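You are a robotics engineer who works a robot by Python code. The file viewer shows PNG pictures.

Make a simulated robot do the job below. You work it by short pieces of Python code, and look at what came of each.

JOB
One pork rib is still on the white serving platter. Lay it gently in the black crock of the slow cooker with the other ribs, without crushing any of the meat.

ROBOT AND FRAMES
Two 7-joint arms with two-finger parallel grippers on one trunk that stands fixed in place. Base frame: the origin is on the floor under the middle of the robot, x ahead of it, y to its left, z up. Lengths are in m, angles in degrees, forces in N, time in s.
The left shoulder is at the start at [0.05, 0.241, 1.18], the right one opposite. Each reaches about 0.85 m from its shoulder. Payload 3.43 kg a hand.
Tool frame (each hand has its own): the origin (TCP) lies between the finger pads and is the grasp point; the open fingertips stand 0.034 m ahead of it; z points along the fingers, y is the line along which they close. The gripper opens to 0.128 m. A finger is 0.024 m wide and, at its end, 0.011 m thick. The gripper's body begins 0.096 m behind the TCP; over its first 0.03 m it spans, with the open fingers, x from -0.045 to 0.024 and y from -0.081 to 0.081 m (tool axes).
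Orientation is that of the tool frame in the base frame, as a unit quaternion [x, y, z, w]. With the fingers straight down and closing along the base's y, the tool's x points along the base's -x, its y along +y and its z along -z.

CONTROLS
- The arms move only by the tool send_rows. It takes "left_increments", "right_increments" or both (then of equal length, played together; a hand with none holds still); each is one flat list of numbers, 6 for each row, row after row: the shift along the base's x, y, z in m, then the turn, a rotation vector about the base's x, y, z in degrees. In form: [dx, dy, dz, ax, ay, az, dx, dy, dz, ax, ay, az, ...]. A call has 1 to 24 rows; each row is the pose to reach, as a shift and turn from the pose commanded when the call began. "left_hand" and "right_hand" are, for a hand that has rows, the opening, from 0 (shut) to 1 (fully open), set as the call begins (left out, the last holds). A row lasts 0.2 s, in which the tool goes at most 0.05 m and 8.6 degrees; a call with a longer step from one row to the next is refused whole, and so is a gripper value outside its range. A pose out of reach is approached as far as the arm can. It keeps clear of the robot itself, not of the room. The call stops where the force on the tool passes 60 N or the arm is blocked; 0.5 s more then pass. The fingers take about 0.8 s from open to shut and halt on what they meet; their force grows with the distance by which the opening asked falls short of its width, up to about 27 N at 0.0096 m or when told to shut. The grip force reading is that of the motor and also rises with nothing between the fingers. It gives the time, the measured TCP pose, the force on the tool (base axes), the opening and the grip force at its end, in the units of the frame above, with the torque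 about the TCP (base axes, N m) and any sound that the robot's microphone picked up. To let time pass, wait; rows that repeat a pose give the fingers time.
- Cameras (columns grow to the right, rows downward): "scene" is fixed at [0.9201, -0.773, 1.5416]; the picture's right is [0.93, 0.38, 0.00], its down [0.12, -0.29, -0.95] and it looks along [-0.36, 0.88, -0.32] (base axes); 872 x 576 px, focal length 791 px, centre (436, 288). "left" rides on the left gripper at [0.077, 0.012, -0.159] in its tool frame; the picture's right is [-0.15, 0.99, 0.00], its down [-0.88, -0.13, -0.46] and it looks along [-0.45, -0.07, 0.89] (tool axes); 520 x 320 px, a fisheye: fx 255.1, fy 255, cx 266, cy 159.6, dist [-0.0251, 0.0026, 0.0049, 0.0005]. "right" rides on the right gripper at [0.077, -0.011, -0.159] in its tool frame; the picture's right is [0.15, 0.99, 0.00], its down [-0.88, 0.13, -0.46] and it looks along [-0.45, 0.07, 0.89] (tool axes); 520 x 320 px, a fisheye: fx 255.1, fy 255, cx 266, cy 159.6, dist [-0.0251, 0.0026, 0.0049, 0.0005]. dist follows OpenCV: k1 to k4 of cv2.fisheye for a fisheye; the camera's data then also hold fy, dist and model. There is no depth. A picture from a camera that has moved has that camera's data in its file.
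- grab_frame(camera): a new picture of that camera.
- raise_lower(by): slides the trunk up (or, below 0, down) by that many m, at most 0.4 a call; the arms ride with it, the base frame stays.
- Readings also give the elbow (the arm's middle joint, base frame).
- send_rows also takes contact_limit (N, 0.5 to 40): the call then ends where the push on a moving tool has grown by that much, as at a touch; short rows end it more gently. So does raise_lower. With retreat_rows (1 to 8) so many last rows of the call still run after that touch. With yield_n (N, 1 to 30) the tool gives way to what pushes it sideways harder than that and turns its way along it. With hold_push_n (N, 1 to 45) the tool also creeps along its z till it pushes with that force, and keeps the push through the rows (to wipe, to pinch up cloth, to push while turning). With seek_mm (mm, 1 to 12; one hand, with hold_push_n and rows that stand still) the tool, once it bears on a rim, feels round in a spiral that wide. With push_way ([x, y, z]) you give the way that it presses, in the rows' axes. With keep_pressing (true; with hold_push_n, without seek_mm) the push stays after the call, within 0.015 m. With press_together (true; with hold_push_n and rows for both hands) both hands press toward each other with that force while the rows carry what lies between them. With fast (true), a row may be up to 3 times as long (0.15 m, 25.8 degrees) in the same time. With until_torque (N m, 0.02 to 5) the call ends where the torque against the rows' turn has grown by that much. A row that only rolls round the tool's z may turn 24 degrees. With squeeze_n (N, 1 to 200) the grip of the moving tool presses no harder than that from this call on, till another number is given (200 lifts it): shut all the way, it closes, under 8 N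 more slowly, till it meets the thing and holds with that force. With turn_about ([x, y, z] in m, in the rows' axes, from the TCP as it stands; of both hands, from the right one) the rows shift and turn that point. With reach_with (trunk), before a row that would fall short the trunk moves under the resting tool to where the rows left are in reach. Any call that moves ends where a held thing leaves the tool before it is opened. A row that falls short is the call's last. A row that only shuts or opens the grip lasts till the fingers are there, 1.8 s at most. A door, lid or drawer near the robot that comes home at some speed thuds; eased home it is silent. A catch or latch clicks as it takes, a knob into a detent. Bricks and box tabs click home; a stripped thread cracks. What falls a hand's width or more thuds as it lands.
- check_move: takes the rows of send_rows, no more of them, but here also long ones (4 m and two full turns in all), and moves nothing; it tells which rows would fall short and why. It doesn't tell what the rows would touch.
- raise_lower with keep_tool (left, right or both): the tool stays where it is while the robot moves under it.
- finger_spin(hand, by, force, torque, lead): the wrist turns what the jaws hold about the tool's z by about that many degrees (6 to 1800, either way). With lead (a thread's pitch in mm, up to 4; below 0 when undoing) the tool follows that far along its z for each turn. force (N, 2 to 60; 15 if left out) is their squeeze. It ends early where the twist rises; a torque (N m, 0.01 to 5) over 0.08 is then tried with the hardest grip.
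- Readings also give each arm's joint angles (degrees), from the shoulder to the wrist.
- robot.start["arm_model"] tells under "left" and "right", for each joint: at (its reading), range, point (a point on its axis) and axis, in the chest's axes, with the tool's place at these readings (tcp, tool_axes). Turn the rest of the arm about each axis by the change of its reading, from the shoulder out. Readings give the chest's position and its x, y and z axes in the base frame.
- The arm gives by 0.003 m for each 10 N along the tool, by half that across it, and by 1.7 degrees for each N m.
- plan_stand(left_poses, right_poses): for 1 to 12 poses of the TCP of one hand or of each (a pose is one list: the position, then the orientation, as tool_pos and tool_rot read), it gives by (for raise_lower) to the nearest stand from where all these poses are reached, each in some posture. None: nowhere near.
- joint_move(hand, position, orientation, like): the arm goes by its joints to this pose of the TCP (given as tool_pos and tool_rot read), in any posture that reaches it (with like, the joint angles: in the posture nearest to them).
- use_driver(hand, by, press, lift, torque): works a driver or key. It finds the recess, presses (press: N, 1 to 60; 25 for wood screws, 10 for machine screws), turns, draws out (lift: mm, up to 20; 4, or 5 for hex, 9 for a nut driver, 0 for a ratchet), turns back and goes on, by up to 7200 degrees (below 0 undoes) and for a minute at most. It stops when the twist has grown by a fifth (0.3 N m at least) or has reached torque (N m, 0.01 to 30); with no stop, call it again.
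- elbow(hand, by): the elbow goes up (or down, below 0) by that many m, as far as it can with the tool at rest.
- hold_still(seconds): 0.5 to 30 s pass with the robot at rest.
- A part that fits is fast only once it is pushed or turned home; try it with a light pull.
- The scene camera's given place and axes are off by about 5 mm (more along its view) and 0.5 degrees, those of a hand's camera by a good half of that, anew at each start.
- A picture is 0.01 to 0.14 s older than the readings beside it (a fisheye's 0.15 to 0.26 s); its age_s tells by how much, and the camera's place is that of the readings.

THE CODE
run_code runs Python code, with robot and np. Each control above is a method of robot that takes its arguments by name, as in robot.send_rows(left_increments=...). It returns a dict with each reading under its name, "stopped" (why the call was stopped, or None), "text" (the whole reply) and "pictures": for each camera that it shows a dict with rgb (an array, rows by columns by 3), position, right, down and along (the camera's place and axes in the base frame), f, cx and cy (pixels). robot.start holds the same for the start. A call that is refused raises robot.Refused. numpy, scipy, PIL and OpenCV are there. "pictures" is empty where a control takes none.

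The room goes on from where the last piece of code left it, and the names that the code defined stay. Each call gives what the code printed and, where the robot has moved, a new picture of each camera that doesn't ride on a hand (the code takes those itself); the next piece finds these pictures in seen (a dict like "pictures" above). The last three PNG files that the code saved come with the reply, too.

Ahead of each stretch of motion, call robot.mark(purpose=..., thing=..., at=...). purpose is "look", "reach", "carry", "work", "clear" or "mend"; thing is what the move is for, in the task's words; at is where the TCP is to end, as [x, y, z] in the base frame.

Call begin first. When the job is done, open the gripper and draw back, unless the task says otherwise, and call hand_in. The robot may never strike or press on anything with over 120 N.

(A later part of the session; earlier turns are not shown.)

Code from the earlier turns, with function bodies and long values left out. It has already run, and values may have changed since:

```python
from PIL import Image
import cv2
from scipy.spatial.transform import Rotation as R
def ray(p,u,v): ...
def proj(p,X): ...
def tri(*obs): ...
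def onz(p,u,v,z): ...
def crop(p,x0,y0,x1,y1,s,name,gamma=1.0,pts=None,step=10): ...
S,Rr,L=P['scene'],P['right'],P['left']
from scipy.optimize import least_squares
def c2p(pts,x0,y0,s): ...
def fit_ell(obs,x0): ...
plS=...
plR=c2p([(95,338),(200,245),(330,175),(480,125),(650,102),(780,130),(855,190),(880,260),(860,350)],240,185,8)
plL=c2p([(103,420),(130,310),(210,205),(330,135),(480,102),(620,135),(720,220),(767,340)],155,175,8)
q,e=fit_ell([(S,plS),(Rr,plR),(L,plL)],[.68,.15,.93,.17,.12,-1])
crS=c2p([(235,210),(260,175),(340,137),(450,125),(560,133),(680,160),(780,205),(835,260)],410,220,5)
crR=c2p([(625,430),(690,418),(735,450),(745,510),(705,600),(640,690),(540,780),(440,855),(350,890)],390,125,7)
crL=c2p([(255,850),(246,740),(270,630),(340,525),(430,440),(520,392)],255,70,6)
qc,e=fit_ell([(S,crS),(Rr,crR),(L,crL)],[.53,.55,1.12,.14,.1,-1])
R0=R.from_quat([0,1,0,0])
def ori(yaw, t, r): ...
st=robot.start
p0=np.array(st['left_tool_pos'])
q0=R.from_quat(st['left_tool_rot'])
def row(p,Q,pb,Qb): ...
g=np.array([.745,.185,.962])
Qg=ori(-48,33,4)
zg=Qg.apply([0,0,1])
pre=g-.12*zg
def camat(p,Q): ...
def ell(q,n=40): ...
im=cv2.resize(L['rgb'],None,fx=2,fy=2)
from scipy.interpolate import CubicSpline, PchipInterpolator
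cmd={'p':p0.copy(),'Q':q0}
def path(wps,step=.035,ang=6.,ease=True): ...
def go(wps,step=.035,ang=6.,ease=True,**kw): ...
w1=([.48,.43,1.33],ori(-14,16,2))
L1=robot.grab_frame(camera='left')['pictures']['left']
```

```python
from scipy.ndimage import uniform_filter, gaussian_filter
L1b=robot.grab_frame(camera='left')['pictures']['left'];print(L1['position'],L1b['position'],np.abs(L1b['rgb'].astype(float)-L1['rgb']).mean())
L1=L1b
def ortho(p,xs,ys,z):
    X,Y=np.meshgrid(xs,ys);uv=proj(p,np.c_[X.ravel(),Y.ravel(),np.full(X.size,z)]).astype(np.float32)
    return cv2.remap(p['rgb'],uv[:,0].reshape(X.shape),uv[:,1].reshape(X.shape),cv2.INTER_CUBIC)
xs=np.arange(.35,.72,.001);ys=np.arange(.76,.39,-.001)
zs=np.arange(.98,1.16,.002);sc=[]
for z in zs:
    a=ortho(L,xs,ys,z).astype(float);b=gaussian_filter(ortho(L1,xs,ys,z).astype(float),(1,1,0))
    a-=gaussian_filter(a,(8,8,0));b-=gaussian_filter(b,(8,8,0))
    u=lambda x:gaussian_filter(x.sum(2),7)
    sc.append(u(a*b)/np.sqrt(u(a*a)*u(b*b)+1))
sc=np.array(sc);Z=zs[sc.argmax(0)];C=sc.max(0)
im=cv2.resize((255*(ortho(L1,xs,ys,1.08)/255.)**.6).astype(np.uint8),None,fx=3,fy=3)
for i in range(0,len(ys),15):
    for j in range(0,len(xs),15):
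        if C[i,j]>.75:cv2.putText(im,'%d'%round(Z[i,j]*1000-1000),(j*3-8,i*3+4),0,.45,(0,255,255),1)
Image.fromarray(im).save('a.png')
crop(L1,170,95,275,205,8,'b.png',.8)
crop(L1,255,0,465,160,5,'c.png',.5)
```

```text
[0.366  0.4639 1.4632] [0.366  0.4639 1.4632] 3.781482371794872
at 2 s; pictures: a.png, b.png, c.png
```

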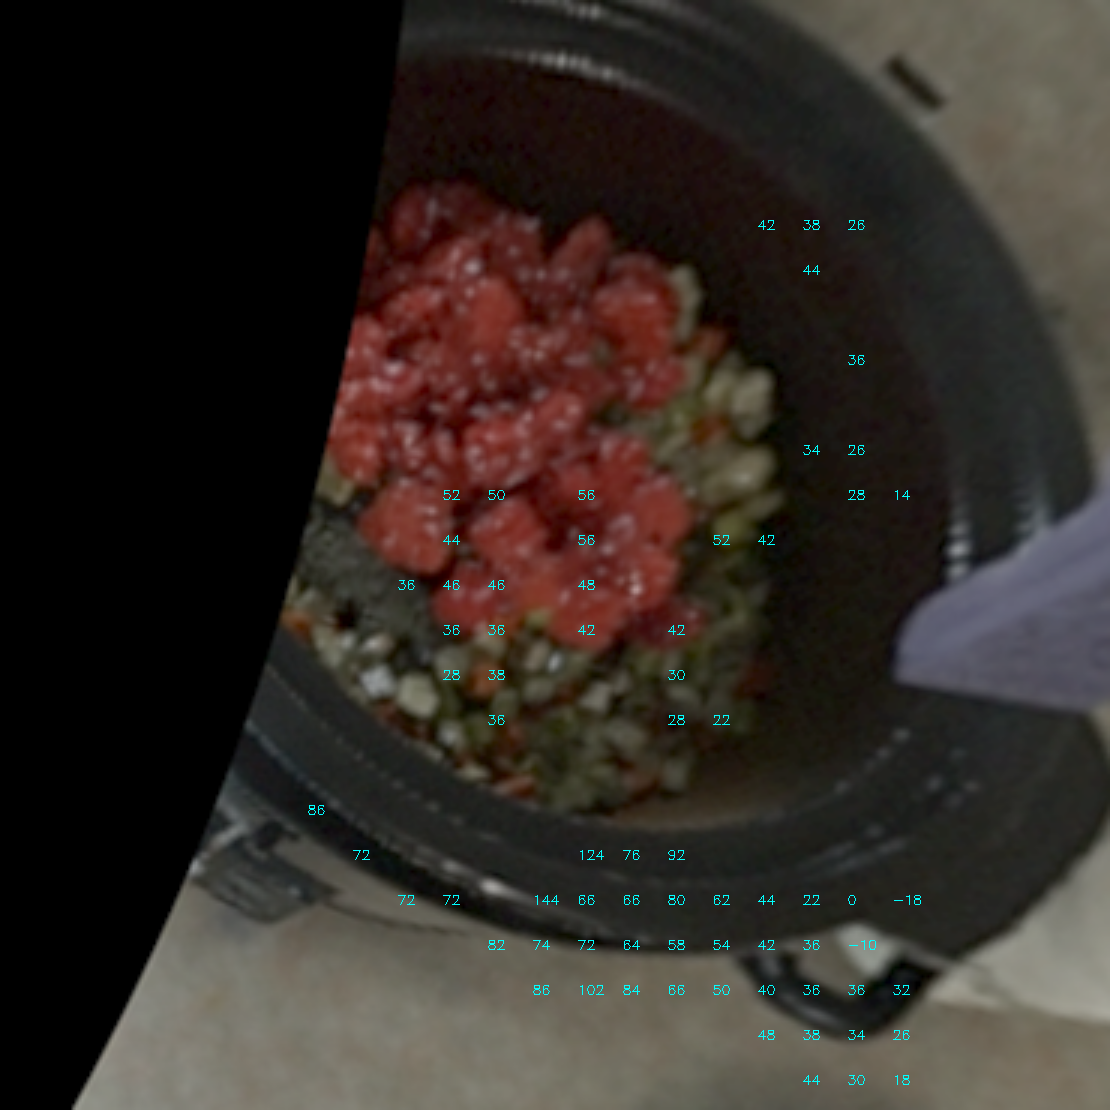

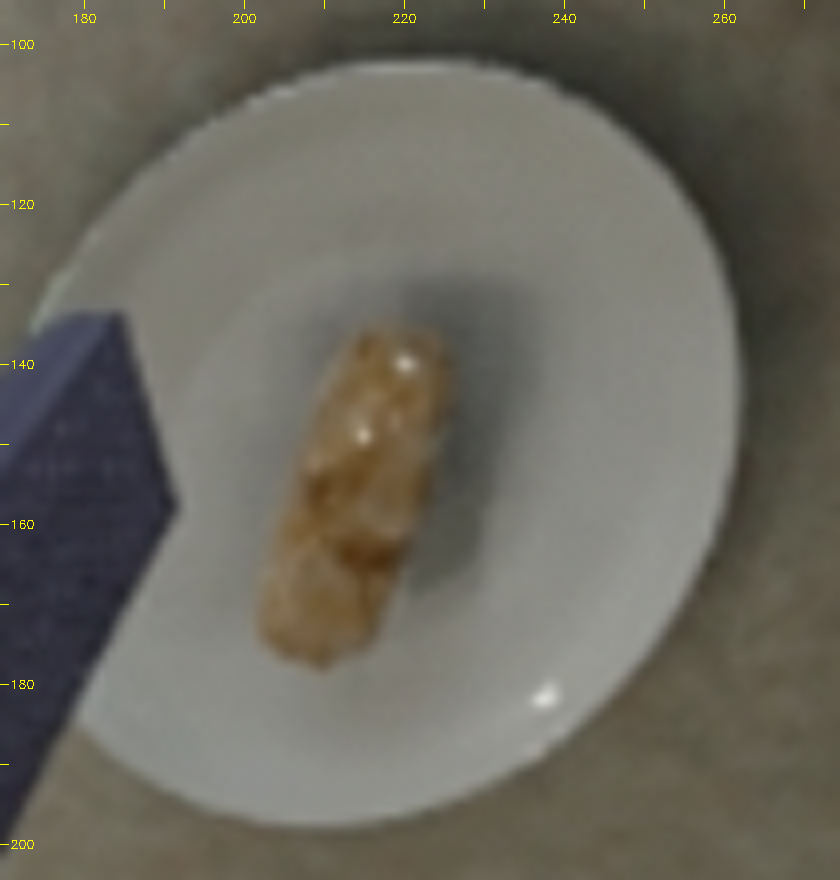

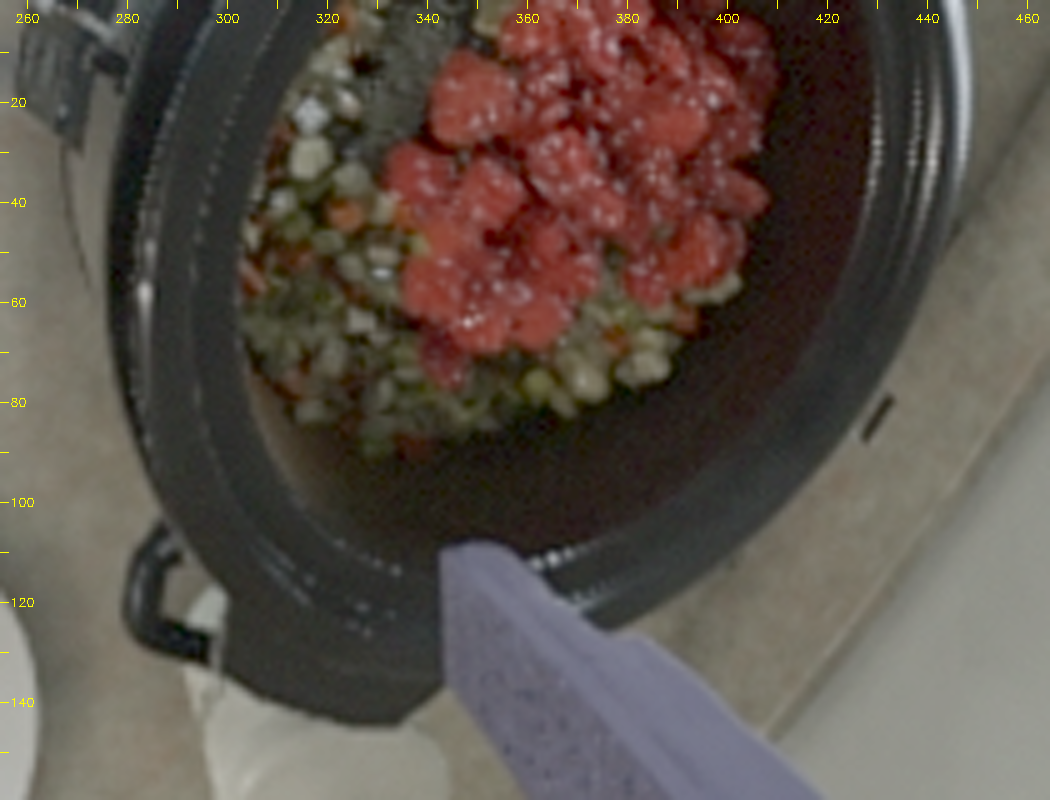

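```python
plL1=c2p([(35,315),(100,222),(200,130),(300,80),(420,58),(540,78),(640,145),(715,260),(745,380),(725,520),(660,650),(560,755),(440,813),(310,828),(190,803),(90,735)],170,95,8)
crL1=c2p([(335,10),(280,100),(250,195),(236,300),(242,395),(272,490),(325,552),(370,572),(550,563),(640,520),(720,455),(800,360),(855,250),(876,140),(874,40)],255,0,5)
def adj(p,e):
    c=dict(p);B=np.array([p['right'],p['down'],p['along']]).T
    B2=B@R.from_rotvec(e[:3]).as_matrix()
    c['right'],c['down'],c['along']=B2.T;c['position']=p['position']+B@e[3:6];return c
def ellres(q,p,pts):
    E=proj(p,ell(q,721));out=[]
    for x in np.array(pts):
        i=np.argmin(((E[:-1]-x)**2).sum(1));t=E[i+1]-E[i];t/=np.linalg.norm(t);d=x-E[i]
        out.append(t[0]*d[1]-t[1]*d[0])
    return out
cams={'S':(S,0),'R':(Rr,1),'L':(L,2),'L1':(L1,2)}
ells=[[('S',plS),('R',plR),('L',plL),('L1',plL1)],[('S',crS),('R',crR),('L',crL),('L1',crL1)]]
pts=[[('S',436,347),('R',424.6,155.5)],[('S',459,344),('R',415.7,176)],[('S',644.5,325),('L1',324.3,167.5)]]
def ba():
    x0=np.r_[np.zeros(18),q,qc,np.concatenate([tri(*[(cams[k][0],u,v) for k,u,v in o])[0] for o in pts])]
    sig=np.r_[[.009]*3,[.005,.005,.008],[.005]*3,[.003]*3,[.005]*3,[.003]*3]
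    def res(x):
        cc={k:adj(p,x[6*i:6*i+6]) for k,(p,i) in cams.items()}
        out=list(x[:18]/sig*.6)
        for j,o in enumerate(ells):
            for k,pp in o: out+=[v*(1 if j==0 else .6) for v in ellres(x[18+6*j:24+6*j],cc[k],pp)]
        for j,o in enumerate(pts):
            for k,u,v in o: out+=list(proj(cc[k],x[30+3*j:33+3*j])[0]-[u,v])
        return np.array(out)
    r=least_squares(res,x0,loss='soft_l1',x_scale=.01)
    print('rms',r.fun.std());print(r.x[:18].reshape(3,6).round(4));print(r.x[18:24].round(4),np.degrees(r.x[23]));print(r.x[24:30].round(4),np.degrees(r.x[29]));print(r.x[30:].reshape(-1,3).round(4))
    return r.x,{k:adj(p,r.x[6*i:6*i+6]) for k,(p,i) in cams.items()}
X,cc=ba()
print(tri((cc['S'],583,477),(cc['L1'],213.5,156.5)))
print(tri((cc['S'],562,456),(cc['L1'],218,142),(cc['R'],309,228),(cc['L'],213,219)),tri((cc['S'],602,496),(cc['L1'],209,170.5)))
```

```text
rms 0.4653166306825272
[[-0.0082  0.0013 -0.0019  0.0024 -0.0036 -0.0158]
 [-0.0022  0.0024 -0.0075 -0.0004 -0.0016 -0.0025]
 [-0.001  -0.0044 -0.0038 -0.0064  0.0032 -0.0025]]
[ 0.7536  0.1822  0.9427  0.1806  0.1259 -0.7829] -44.85953264819466
[ 0.5286  0.595   1.1033  0.1406  0.1054 -0.8059] -46.17269145300103
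[[0.4159 0.4757 0.9646]
 [0.4694 0.4543 0.9878]
 [0.7903 0.4571 1.072 ]]
(array([0.7551, 0.1823, 0.9383]), [0.0022, 0.0022])
(array([0.7143, 0.2185, 0.941 ]), [0.0045, 0.0024, 0.0016, 0.0021]) (array([0.7913, 0.1441, 0.9414]), [0.0004, 0.0004])
at 2 s; pictures: none, as the robot has not moved
```

```python
g=np.array([.752,.184,.952]);Qg=ori(-44,33,4);zg=Qg.apply([0,0,1]);pre=g-.105*zg
wps=[([.63,.31,1.20],ori(-32,28,3.5)),(pre,Qg)]
rows=path(wps);print(len(rows))
ck=robot.check_move(left_increments=rows.ravel().tolist()+row(g,Qg,cmd['p'],cmd['Q']))['text'];print(ck)
if 'every row' in ck:
    robot.mark(purpose='reach',thing='pork rib',at=g.tolist())
    r=go(wps,left_hand=.66)
    L2=robot.grab_frame(camera='left')['pictures']['left']
    crop(L2,0,0,520,320,2,'a.png',.8,step=20)
    crop(L2,180,20,360,200,5,'b.png',.8)
```

```text
16
every row is in reach
clock: 5.6
left_tool_pos: [0.7053, 0.2197, 1.0409]
left_tool_rot: [0.368, 0.885, -0.076, 0.276]
left_wrist_force: [-0.1, -0.4, 0.3]
left_moment: [-0.02, 0.04, 0.0]
left_grip_width: 0.0846
left_finger_force: 0.1
left_joint angles: [114.9, -13.3, 135.2, 54.9, 79.9, 64.6, 97.3]
left_elbow: [0.3314, 0.1838, 1.2946]
left joints allow a turn about the tool's z of: [270.0, -70.0]
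trunk travel left (down, up): [-0.352, 0.05]
chest position: [-0.0005, -0.0008, 1.1798]
chest axes: [[1.0, 0.0, 0.0001], [0.0, 1.0, 0.0001], [-0.0001, -0.0001, 1.0]]
at 6 s; pictures: scene, a.png, b.png
```

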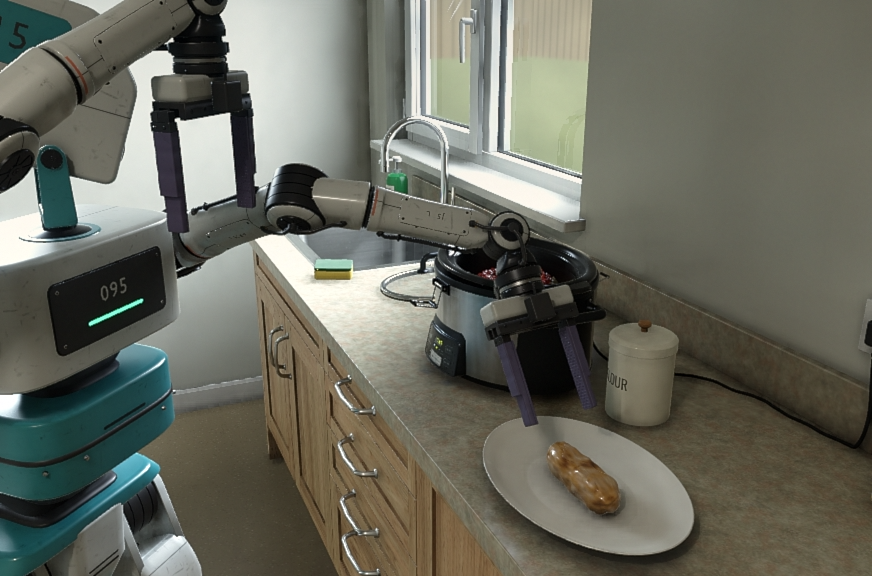

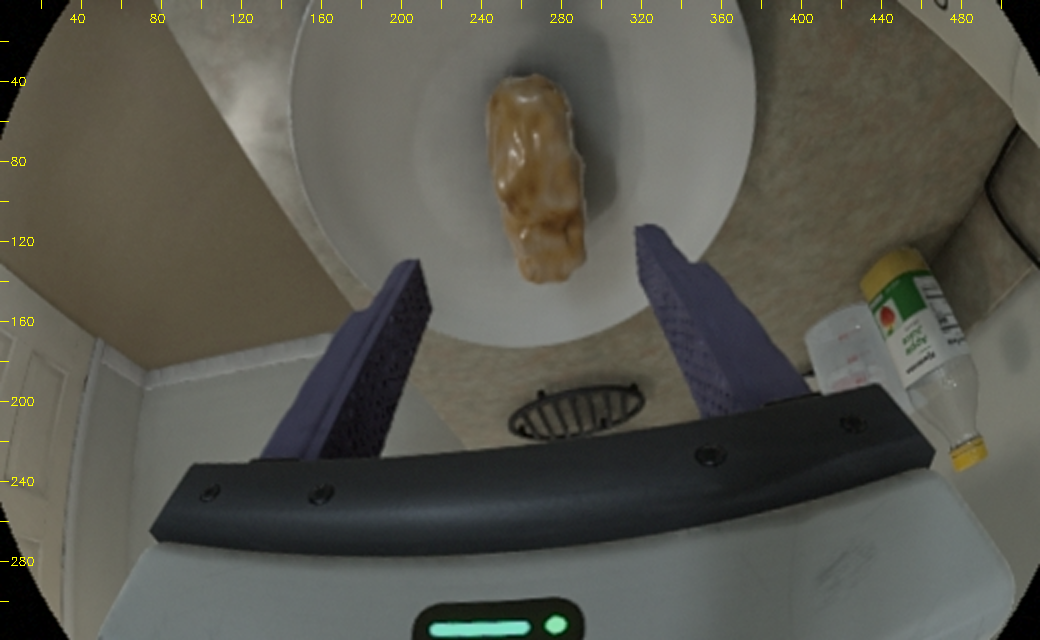

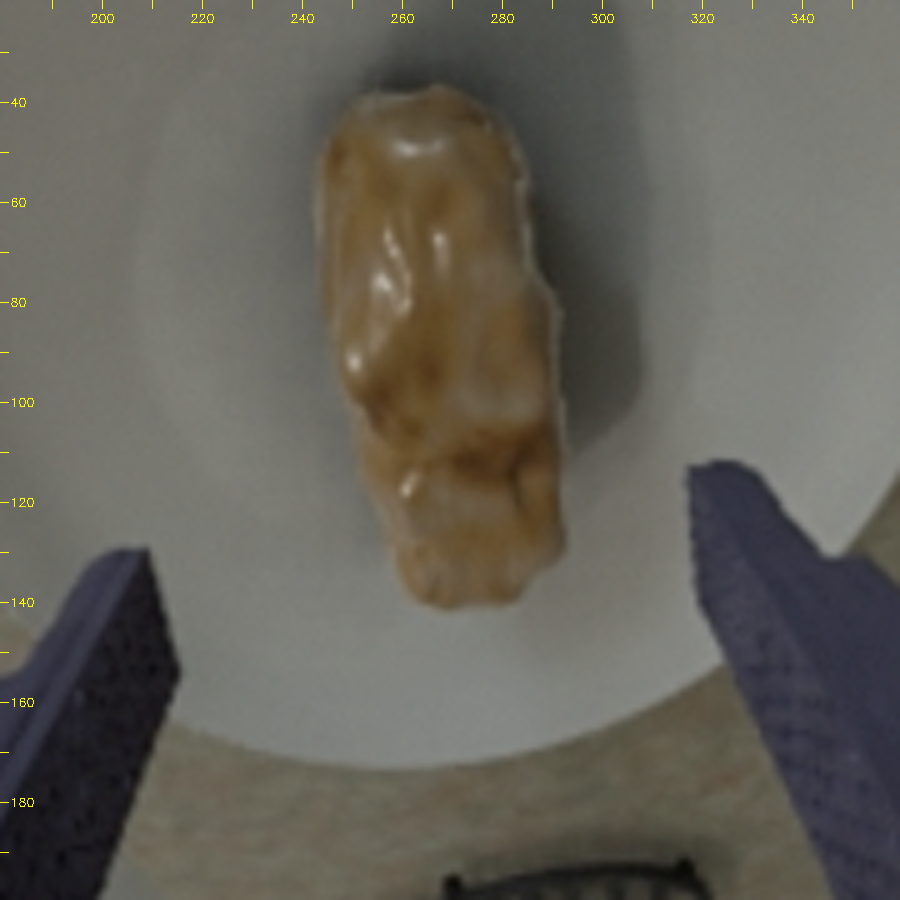

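```python
L2=robot.grab_frame(camera='left')['pictures']['left'];S2=seen['scene']
plL2=c2p([(300,30),(290,100),(296,180),(325,255),(362,300),(430,335),(510,347),(580,339),(635,315),(715,245),(748,165),(757,90),(748,20)],0,0,2)
cams['L2']=(L2,2);ells[0].append(('L2',plL2))
X,cc=ba()
rbS=c2p([(385,275),(400,232),(435,211),(470,207),(520,238),(565,278),(600,295),(650,340),(700,385),(735,415),(748,470),(745,525),(722,562),(650,572),(610,557),(575,520),(505,463),(465,417),(420,370),(392,320)],470,400,5)
rbL1=c2p([(358,330),(400,326),(438,330),(452,375),(445,425),(430,490),(408,560),(385,605),(372,648),(322,671),(275,658),(258,625),(272,550),(295,480),(320,405)],170,95,8)
rbL2=c2p([(360,93),(440,85),(490,110),(522,160),(532,250),(558,310),(562,400),(565,480),(566,545),(540,575),(510,603),(445,609),(405,590),(385,530),(360,450),(335,360),(320,260),(315,190),(328,130)],180,20,5)
def sup(x):
    u,v=np.meshgrid(np.linspace(-np.pi/2,np.pi/2,41),np.linspace(0,2*np.pi,81))
    sp=lambda a,e:np.sign(a)*abs(a)**e
    Pn=np.stack([x[3]*sp(np.sin(u),.45),x[4]*sp(np.cos(u),.45)*sp(np.cos(v),.7),x[5]*sp(np.cos(u),.45)*sp(np.sin(v),.7)],-1).reshape(-1,3)
    return R.from_euler('z',x[6]).apply(Pn)+x[:3]
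from scipy.spatial import ConvexHull
def fitrib(cc):
    def rs(x):
        Pn=sup(x);o=[]
        for k,pp in [('S',rbS),('L1',rbL1),('L2',rbL2)]:
            h=ConvexHull(proj(cc[k],Pn)).equations
            o+=list((np.array(pp)@h[:,:2].T+h[:,2]).max(1))
        return o
    f=least_squares(rs,[.754,.182,.94,.065,.022,.018,-.77],x_scale=.01,diff_step=1e-4)
    print(f.x.round(4),np.degrees(f.x[6]),np.std(f.fun));return f.x
rib=fitrib(cc);fitrib({k:v[0] for k,v in cams.items()})
tp=np.array(r['left_tool_pos']);tq=R.from_quat(r['left_tool_rot'])
tips=tp+tq.apply([[sx*.012,sy*(.0423+d),.034] for sx in(-1,1) for sy in(-1,1) for d in (0,.011)])
crop(S2,490,360,640,520,6,'a.png',.7,pts=proj(cc['S'],tips))
crop(L2,180,90,360,180,6,'b.png',.7,pts=np.r_[proj(cc['L2'],tips)])
crop(L2,180,90,360,180,6,'c.png',.7,pts=np.r_[proj(L2,tips)])
print('jar base',[ (z,onz(cc['S'],641,425.5,z).round(3)) for z in (.9,.91,.92)])
```

```text
rms 0.773641174123147
[[-0.0069  0.0088 -0.0076 -0.0045 -0.0003 -0.0098]
 [-0.0007  0.0086 -0.0081  0.0024 -0.0023 -0.0021]
 [ 0.0013 -0.0009  0.0006  0.0021 -0.     -0.0035]]
[ 0.7541  0.1922  0.9375  0.1805  0.1279 -0.8019] -45.9458829481998
[ 0.5301  0.6086  1.0986  0.1435  0.107  -0.8064] -46.20438244978296
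[[0.4154 0.4891 0.9581]
 [0.4694 0.4666 0.9821]
 [0.7915 0.4679 1.0691]]
[ 0.7538  0.1949  0.9336  0.0724  0.0226  0.0241 -0.7739] -44.33874095105477 0.9917220028634759
[ 0.7461  0.1977  0.9398  0.0688  0.0218  0.0252 -0.7724] -44.25411154489905 1.4549588281569585
jar base [(0.9, array([0.805, 0.441, 0.9  ])), (0.91, array([0.807, 0.422, 0.91 ])), (0.92, array([0.809, 0.403, 0.92 ]))]
at 6 s; pictures: a.png, b.png, c.png
```

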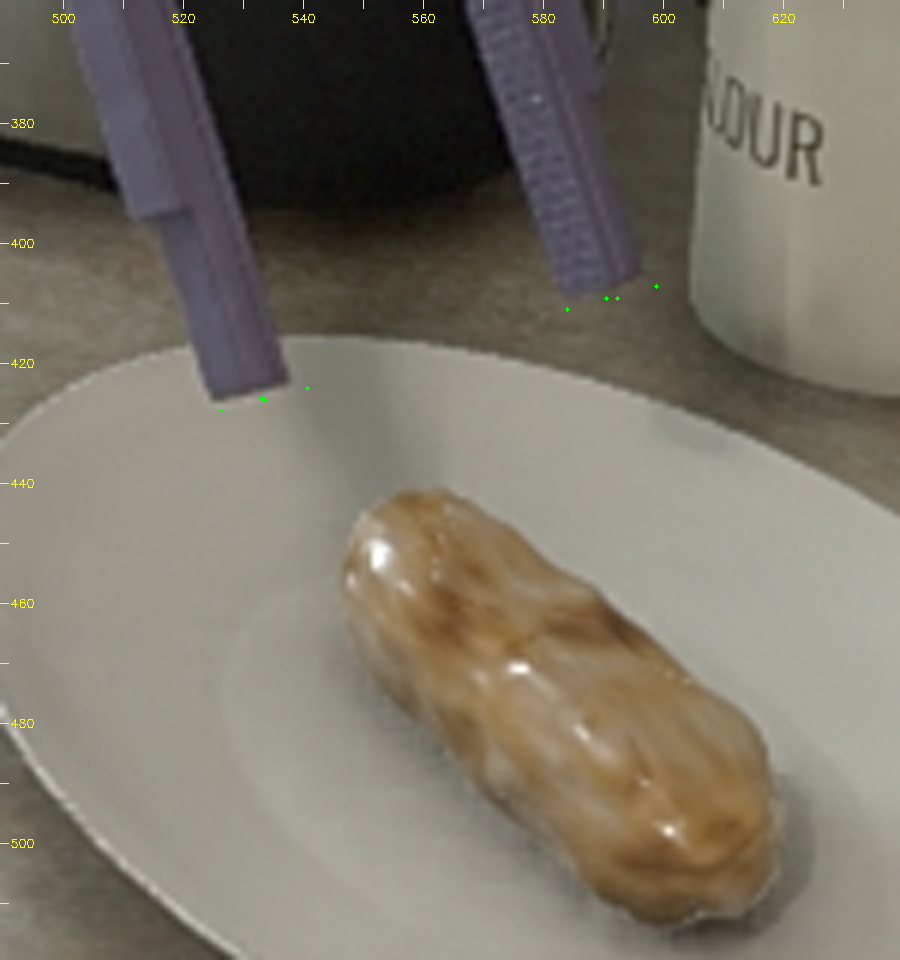

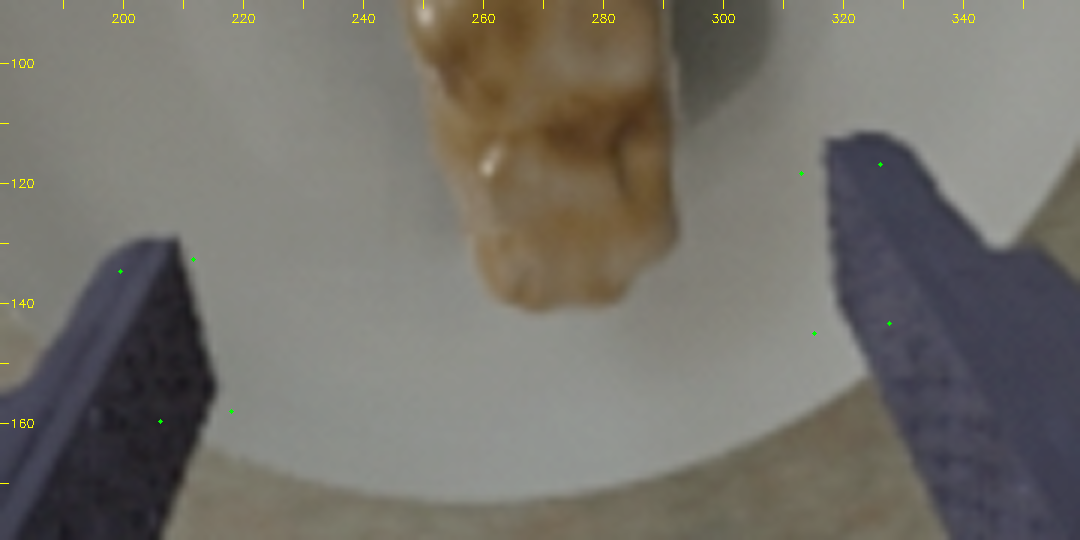

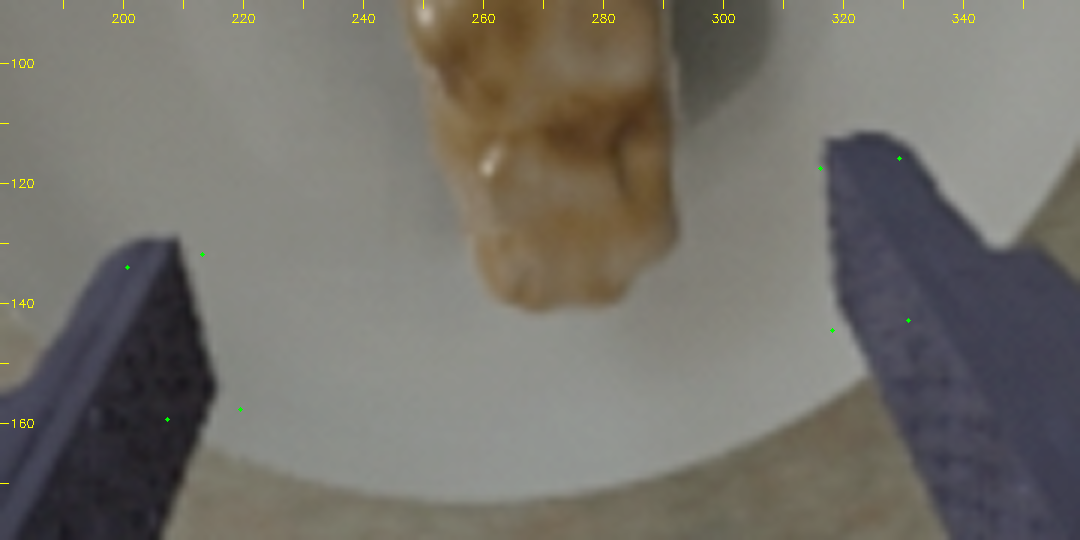

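```python
tipL2=c2p([(178,238),(217,388),(825,140),(838,305)],180,90,6)   # (+x,-y),(-x,-y),(+x,+y),(-x,+y)
tipS=c2p([(210,401),(291,383),(558,298),(641,274)],490,360,6)
pts2=pts+[[('S',589,464),('L1',215.5,163.7),('L2',277,111)]]
def ba2():
    x0=np.r_[X[:30],np.concatenate([tri(*[(cams[k][0],u,v) for k,u,v in o])[0] for o in pts2]),rib,.002,0.]
    n=30+3*len(pts2)
    sig=np.r_[[.007]*3,[.004,.004,.008],[.004]*3,[.003]*3,[.004]*3,[.003]*3]
    def res(x,show=False):
        cc={k:adj(p,x[6*i:6*i+6]) for k,(p,i) in cams.items()}
        G=[('prior',list(x[:18]/sig*.7)+[x[-1]/.002])]
        for j,o in enumerate(ells):
            for k,pp in o: G.append((f'ell{j}{k}',[v*(.8 if j==0 else .5) for v in ellres(x[18+6*j:24+6*j],cc[k],pp)]))
        for j,o in enumerate(pts2):
            for k,u,v in o: G.append((f'pt{j}{k}',list(proj(cc[k],x[30+3*j:33+3*j])[0]-[u,v])))
        Pn=sup(x[n:n+7])
        for k,pp in [('S',rbS),('L1',rbL1),('L2',rbL2)]:
            h=ConvexHull(proj(cc[k],Pn)).equations
            G.append(('rib'+k,list(.5*(np.array(pp)@h[:,:2].T+h[:,2]).max(1))))
        hw=.0423+x[-2];zt=.034+x[-1]
        G.append(('tipL',list((proj(cc['L2'],tp+tq.apply([[.012,-hw,zt],[-.012,-hw,zt],[.012,hw,zt],[-.012,hw,zt]]))-tipL2).ravel())))
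        G.append(('tipS',list((proj(cc['S'],tp+tq.apply([[.012,-.0533,zt],[-.012,-hw,zt],[.012,hw,zt],[-.012,.0533,zt]]))-tipS).ravel())))
        if show:
            for k,v in G:print(k,np.round(v,1))
        return np.concatenate([v for k,v in G])
    f=least_squares(res,x0,loss='soft_l1',x_scale=.01,max_nfev=40);res(f.x,True);x=f.x
    print(x[:18].reshape(3,6).round(4));print('plate',x[18:24].round(4));print('crock',x[24:30].round(4));print(x[30:n].reshape(-1,3).round(4));print('rib',x[n:].round(4))
    return x,{k:adj(p,x[6*i:6*i+6]) for k,(p,i) in cams.items()}
X2,cc2=ba2()
```

```text
prior [-0.6  0.9  0.  -0.3  0.1 -1.2 -0.1  0.8 -0.4  0.6 -0.2 -0.4  0.3 -0.9
  0.7  0.6  0.8  0.2 -0.1]
ell0S [-0.2 -0.   0.2  0.3  0.1 -0.1 -0.9 -1.6  0.3  0.4  0.3  0.3 -0.5 -0.5
 -0.5 -0. ]
ell0R [-0.6 -0.1  0.   0.2  0.6  0.1 -0.4 -0.4 -0.5]
ell0L [-0.4  0.2  0.7  0.8  1.4  0.8 -0.2 -0.6]
ell0L1 [-0.7 -1.1 -0.7 -0.3  0.1  0.3 -0.2 -0.5  0.1  0.3  0.6  1.   0.7  0.1
 -0.1 -0.5]
ell0L2 [ 0.1 -1.1  0.2  2.6  3.4  0.7 -1.4 -1.  -1.   0.8 -0.6 -0.2  1.5]
ell1S [-0.  -0.8  0.   0.4  0.5  0.2 -0.3 -0.8]
ell1R [-0.5 -0.3 -0.1  0.4  0.  -0.1 -0.5 -0.  -0.3]
ell1L [-0.5 -0.   1.3  1.5  1.5  0.6]
ell1L1 [-0.3 -0.  -0.4 -0.7 -0.6  0.1  0.6  0.3 -0.   0.2  0.1  0.3  0.3 -0.2
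 -0.2]
pt0S [ 0.1 -0.1]
pt0R [-0.1 -0.1]
pt1S [ 0.1 -0.1]
pt1R [-0.1 -0.2]
pt2S [ 0. -0.]
pt2L1 [-0.1 -0.1]
pt3S [-1.3  0.4]
pt3L1 [-0.6 -0.4]
pt3L2 [2.  0.3]
ribS [-0.3 -0.2  0.4  0.5 -0.4 -0.8  0.2  0.   0.   0.7 -0.3 -0.1  0.4  0.1
  0.4 -0.4  0.2 -0.4 -0.5 -0.7]
ribL1 [-0.4 -0.8 -0.2 -0.4 -0.3  0.1  0.3  0.   0.6  0.4  0.5  0.3 -0.1 -0.3
 -0.3]
ribL2 [ 0.9  0.2 -0.3 -0.  -1.3  0.6  0.4  0.3  0.6 -1.1 -0.6 -0.5  0.6  0.
  0.4  0.6  0.  -0.1 -0.1]
tipL [-0.2 -0.4 -0.   0.5 -0.3  0.1 -0.3 -0.1]
tipS [ 0.4  0.1 -0.1 -0.4  0.8 -0.2  0.5  0.1]
[[-0.0063  0.0091  0.0003 -0.0016  0.0006 -0.0141]
 [-0.0006  0.0046 -0.0025  0.0024 -0.001  -0.0017]
 [ 0.0019 -0.0052  0.0042  0.0026  0.0036  0.001 ]]
plate [ 0.7569  0.1881  0.9374  0.1809  0.1278 -0.8074]
crock [ 0.5347  0.6054  1.099   0.1432  0.1066 -0.8084]
[[0.4194 0.4858 0.9597]
 [0.4733 0.4635 0.9832]
 [0.796  0.4638 1.0681]
 [0.7648 0.1911 0.954 ]]
rib [ 7.569e-01  1.902e-01  9.338e-01  7.220e-02  2.270e-02  2.420e-02
 -7.796e-01  1.900e-03 -2.000e-04]
at 6 s; pictures: none, as the robot has not moved
```

```python
def avg(cam,n=6):
    fs=[robot.grab_frame(camera=cam)['pictures'][cam] for _ in range(n)]
    p=dict(fs[-1]);p['f32']=np.mean([f['rgb'] for f in fs],0);p['rgb']=p['f32'].round().astype(np.uint8);return p
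L2a=avg('left',4);S2a=avg('scene',3)
def enh(p,s=6,k=12):
    gI=p['f32'].mean(2);d=gaussian_filter(gI,.9)-gaussian_filter(gI,s);c=dict(p);c['rgb']=np.repeat(np.clip(128+k*d,0,255).astype(np.uint8)[...,None],3,2);return c
crop(enh(L2a),140,0,390,180,4,'a.png');crop(enh(S2a),470,400,710,570,5,'b.png')
crop(L2a,60,0,260,240,4,'c.png',.7)
```

```text
at 6 s; pictures: a.png, b.png, c.png
```

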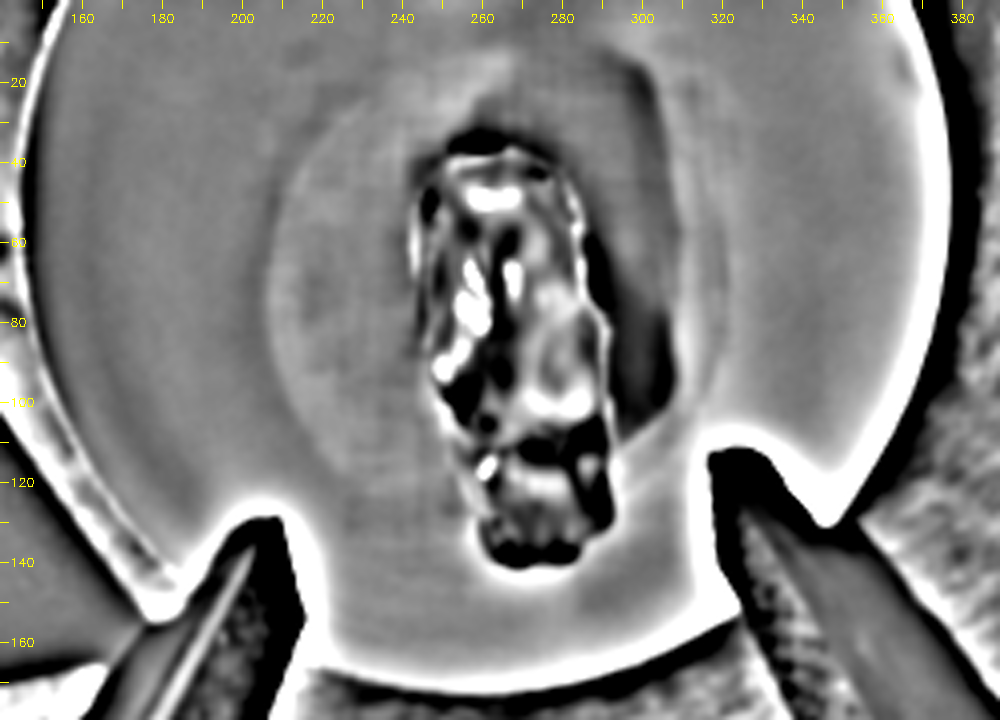

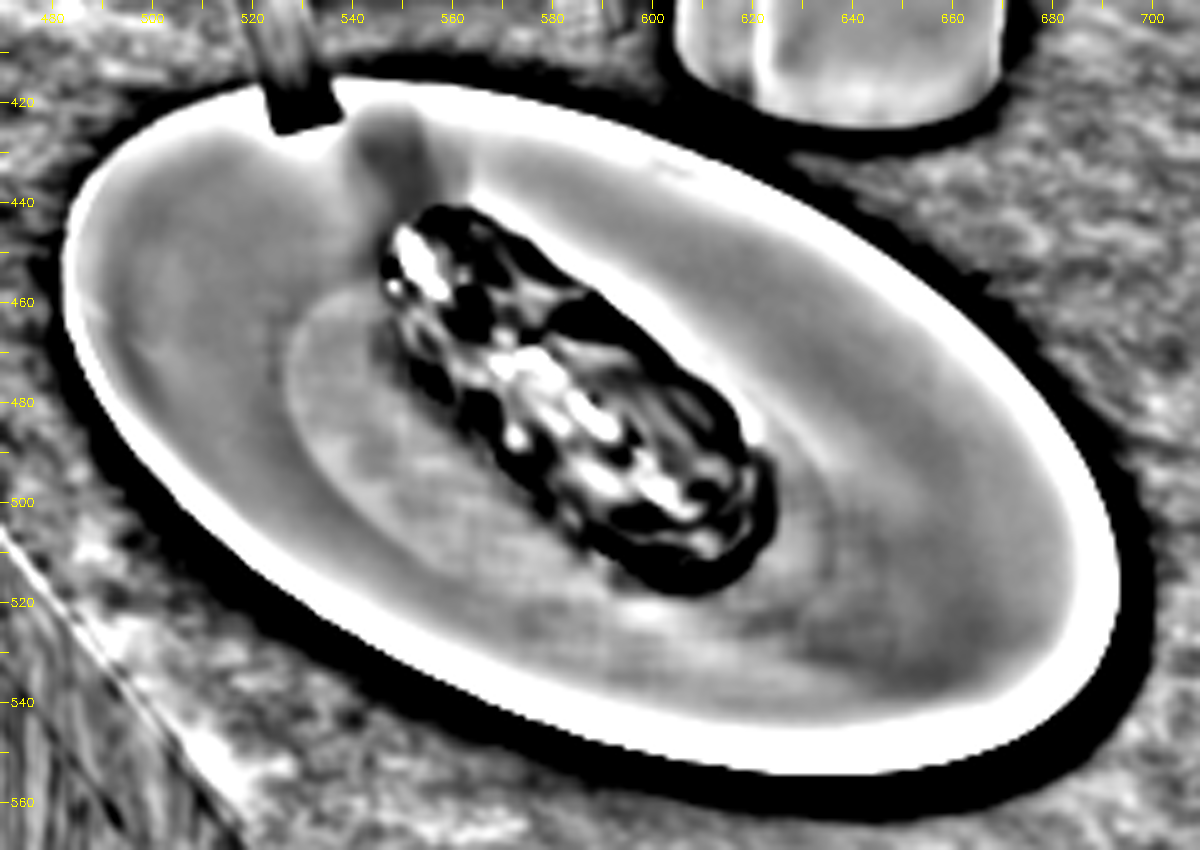

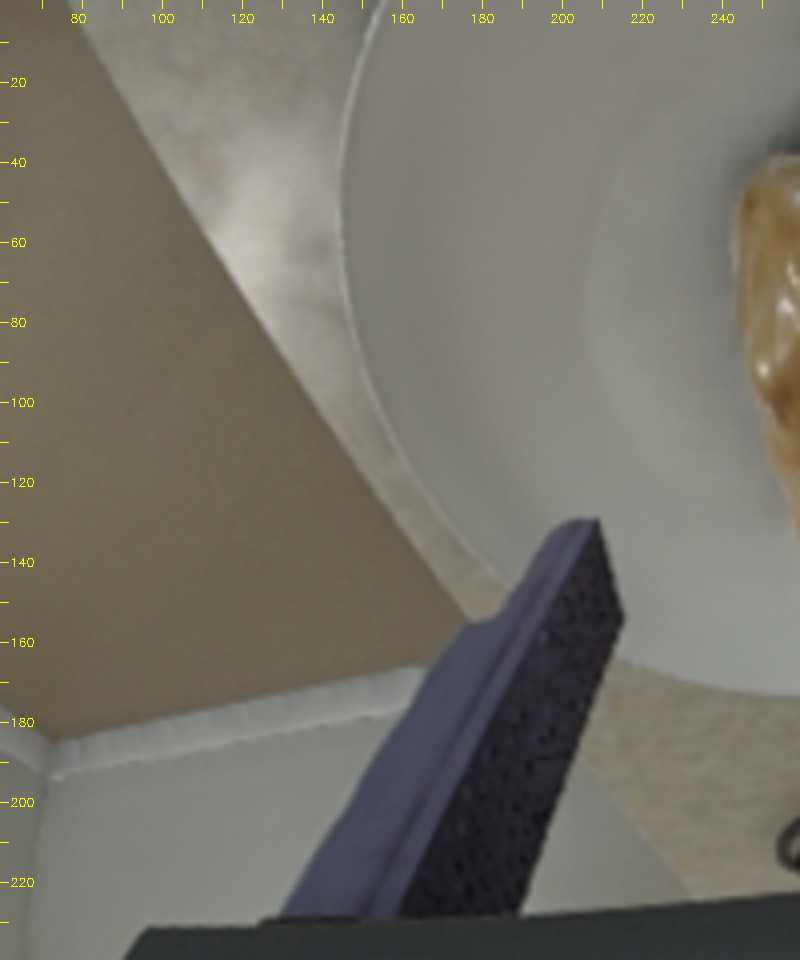

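```python
flL=c2p([(365,100),(315,143),(283,205),(266,290),(275,370),(303,435),(340,473),(722,215),(731,290),(722,360),(700,410)],140,0,4)
flS=c2p([(345,290),(305,315),(286,375),(305,450),(365,523),(450,580),(828,480),(836,540),(818,590)],470,400,5)
print(fit_ell([(cc2['L2'],flL),(cc2['S'],flS)],[.757,.188,.915,.095,.068,-.8]))
eL=c2p([(68,2),(210,240),(340,440),(465,617)],60,0,4);eS=c2p([(0,528),(100,655),(248,848)],470,400,5)
for z in (.90,.905,.91,.915,.92):
    n=np.array([np.sin(.807),np.cos(.807)])
    print(z,[round(onz(cc2['L2'],*u,z)[:2]@n,4) for u in eL],[round(onz(cc2['S'],*u,z)[:2]@n,4) for u in eS])
rc=np.array([.757,.190,.935])
for t,rr in [(33,4),(32,3),(31,4),(34,2)]:
    Q=ori(-44.6,t,rr);z=Q.apply([0,0,1]);gg=rc-.023*z
    tips=gg+Q.apply([[sx*.012,sy*.053,.034] for sx in(-1,1) for sy in(-1,1)])
    print(t,rr,gg.round(4),np.linalg.norm(gg-.236*z-[.05,.241,1.18]).round(4),tips[:,2].round(4),robot.check_move(left_increments=row(gg,Q,cmd['p'],cmd['Q']))['text'])
```

```text
(array([ 0.75609623,  0.18953182,  0.91447141,  0.09607219,  0.06833723,
       -0.80018331]), np.float64(0.0006419278314501244))
0.9 [np.float64(0.5105), np.float64(0.5129), np.float64(0.5142), np.float64(0.5151)] [np.float64(0.5244), np.float64(0.5252), np.float64(0.5254)]
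0.905 [np.float64(0.5137), np.float64(0.5161), np.float64(0.5173), np.float64(0.5182)] [np.float64(0.5213), np.float64(0.5221), np.float64(0.5223)]
0.91 [np.float64(0.517), np.float64(0.5193), np.float64(0.5205), np.float64(0.5213)] [np.float64(0.5182), np.float64(0.519), np.float64(0.5191)]
0.915 [np.float64(0.5202), np.float64(0.5225), np.float64(0.5236), np.float64(0.5245)] [np.float64(0.5151), np.float64(0.5159), np.float64(0.516)]
0.92 [np.float64(0.5234), np.float64(0.5256), np.float64(0.5268), np.float64(0.5276)] [np.float64(0.512), np.float64(0.5127), np.float64(0.5129)]
33 4 [0.7471 0.1978 0.9542] 0.5978 [0.9286 0.936  0.9156 0.923 ] every row is in reach
32 3 [0.7476 0.1978 0.9545] 0.6029 [0.9293 0.9348 0.9166 0.9221] every row is in reach
31 4 [0.7476 0.1973 0.9547] 0.6024 [0.9281 0.9355 0.9157 0.9231] every row is in reach
34 2 [0.7474 0.1986 0.9541] 0.6011 [0.9307 0.9344 0.9173 0.921 ] every row is in reach
at 6 s; pictures: scene
```

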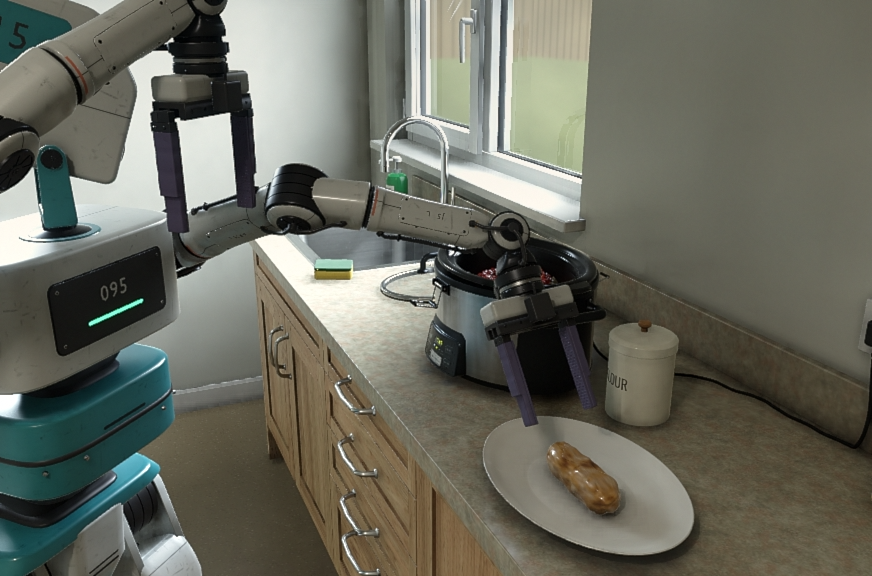

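```python
Qg=ori(-44.6,32,3);g=np.array([.7475,.1985,.9560])
robot.mark(purpose='reach',thing='pork rib',at=g.tolist())
r=go([(g,Qg)],step=.016,left_hand=.58)
L3=robot.grab_frame(camera='left')['pictures']['left']
crop(L3,0,0,520,320,2,'a.png',.8,step=20)
if not r['stopped'] and np.linalg.norm(r['left_wrist_force'])<2.5 and np.linalg.norm(np.array(r['left_tool_pos'])-g)<.004:
    r=robot.send_rows(left_increments=[0]*6,left_hand=0,squeeze_n=6)
    print('\n'.join(l for l in r['text'].split('\n') if not l.startswith('right')))
    L4=robot.grab_frame(camera='left')['pictures']['left']
    crop(L4,0,0,520,320,2,'b.png',.8,step=20)
crop(robot.grab_frame(camera='scene')['pictures']['scene'],470,370,710,570,4,'c.png',.8)
```

```text
clock: 7.7
left_tool_pos: [0.7445, 0.1986, 0.9571]
left_tool_rot: [0.373, 0.885, -0.082, 0.266]
left_wrist_force: [0.1, -0.8, 0.1]
left_moment: [-0.01, 0.01, 0.0]
left_grip_width: 0.0746
left_finger_force: 0.1
left_joint angles: [96.3, -7.3, 128.0, 28.7, 83.5, 62.6, 108.6]
left_elbow: [0.3594, 0.2183, 1.2034]
left joints allow a turn about the tool's z of: [280.0, -60.0]
trunk travel left (down, up): [-0.352, 0.05]
chest position: [0.0002, 0.0004, 1.1809]
chest axes: [[1.0, 0.0, 0.0], [0.0, 1.0, 0.0], [0.0, 0.0, 1.0]]
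clock: 10.2
left_tool_pos: [0.7445, 0.1991, 0.9575]
left_tool_rot: [0.372, 0.886, -0.082, 0.266]
left_wrist_force: [0.8, 0.0, 0.0]
left_mean force: [0.06, -0.07, 0.09]
left_moment: [0.01, 0.02, 0.02]
left_grip_width: 0.0438
left_finger_force: 5.3
left_joint angles: [96.4, -7.3, 128.0, 28.7, 83.5, 62.7, 108.7]
left_elbow: [0.3589, 0.2176, 1.2009]
left joints allow a turn about the tool's z of: [280.0, -60.0]
trunk travel left (down, up): [-0.352, 0.05]
chest position: [0.0002, 0.0004, 1.1809]
chest axes: [[1.0, 0.0, 0.0], [0.0, 1.0, 0.0], [0.0, 0.0, 1.0]]
at 10 s; pictures: scene, a.png, b.png, c.png
```

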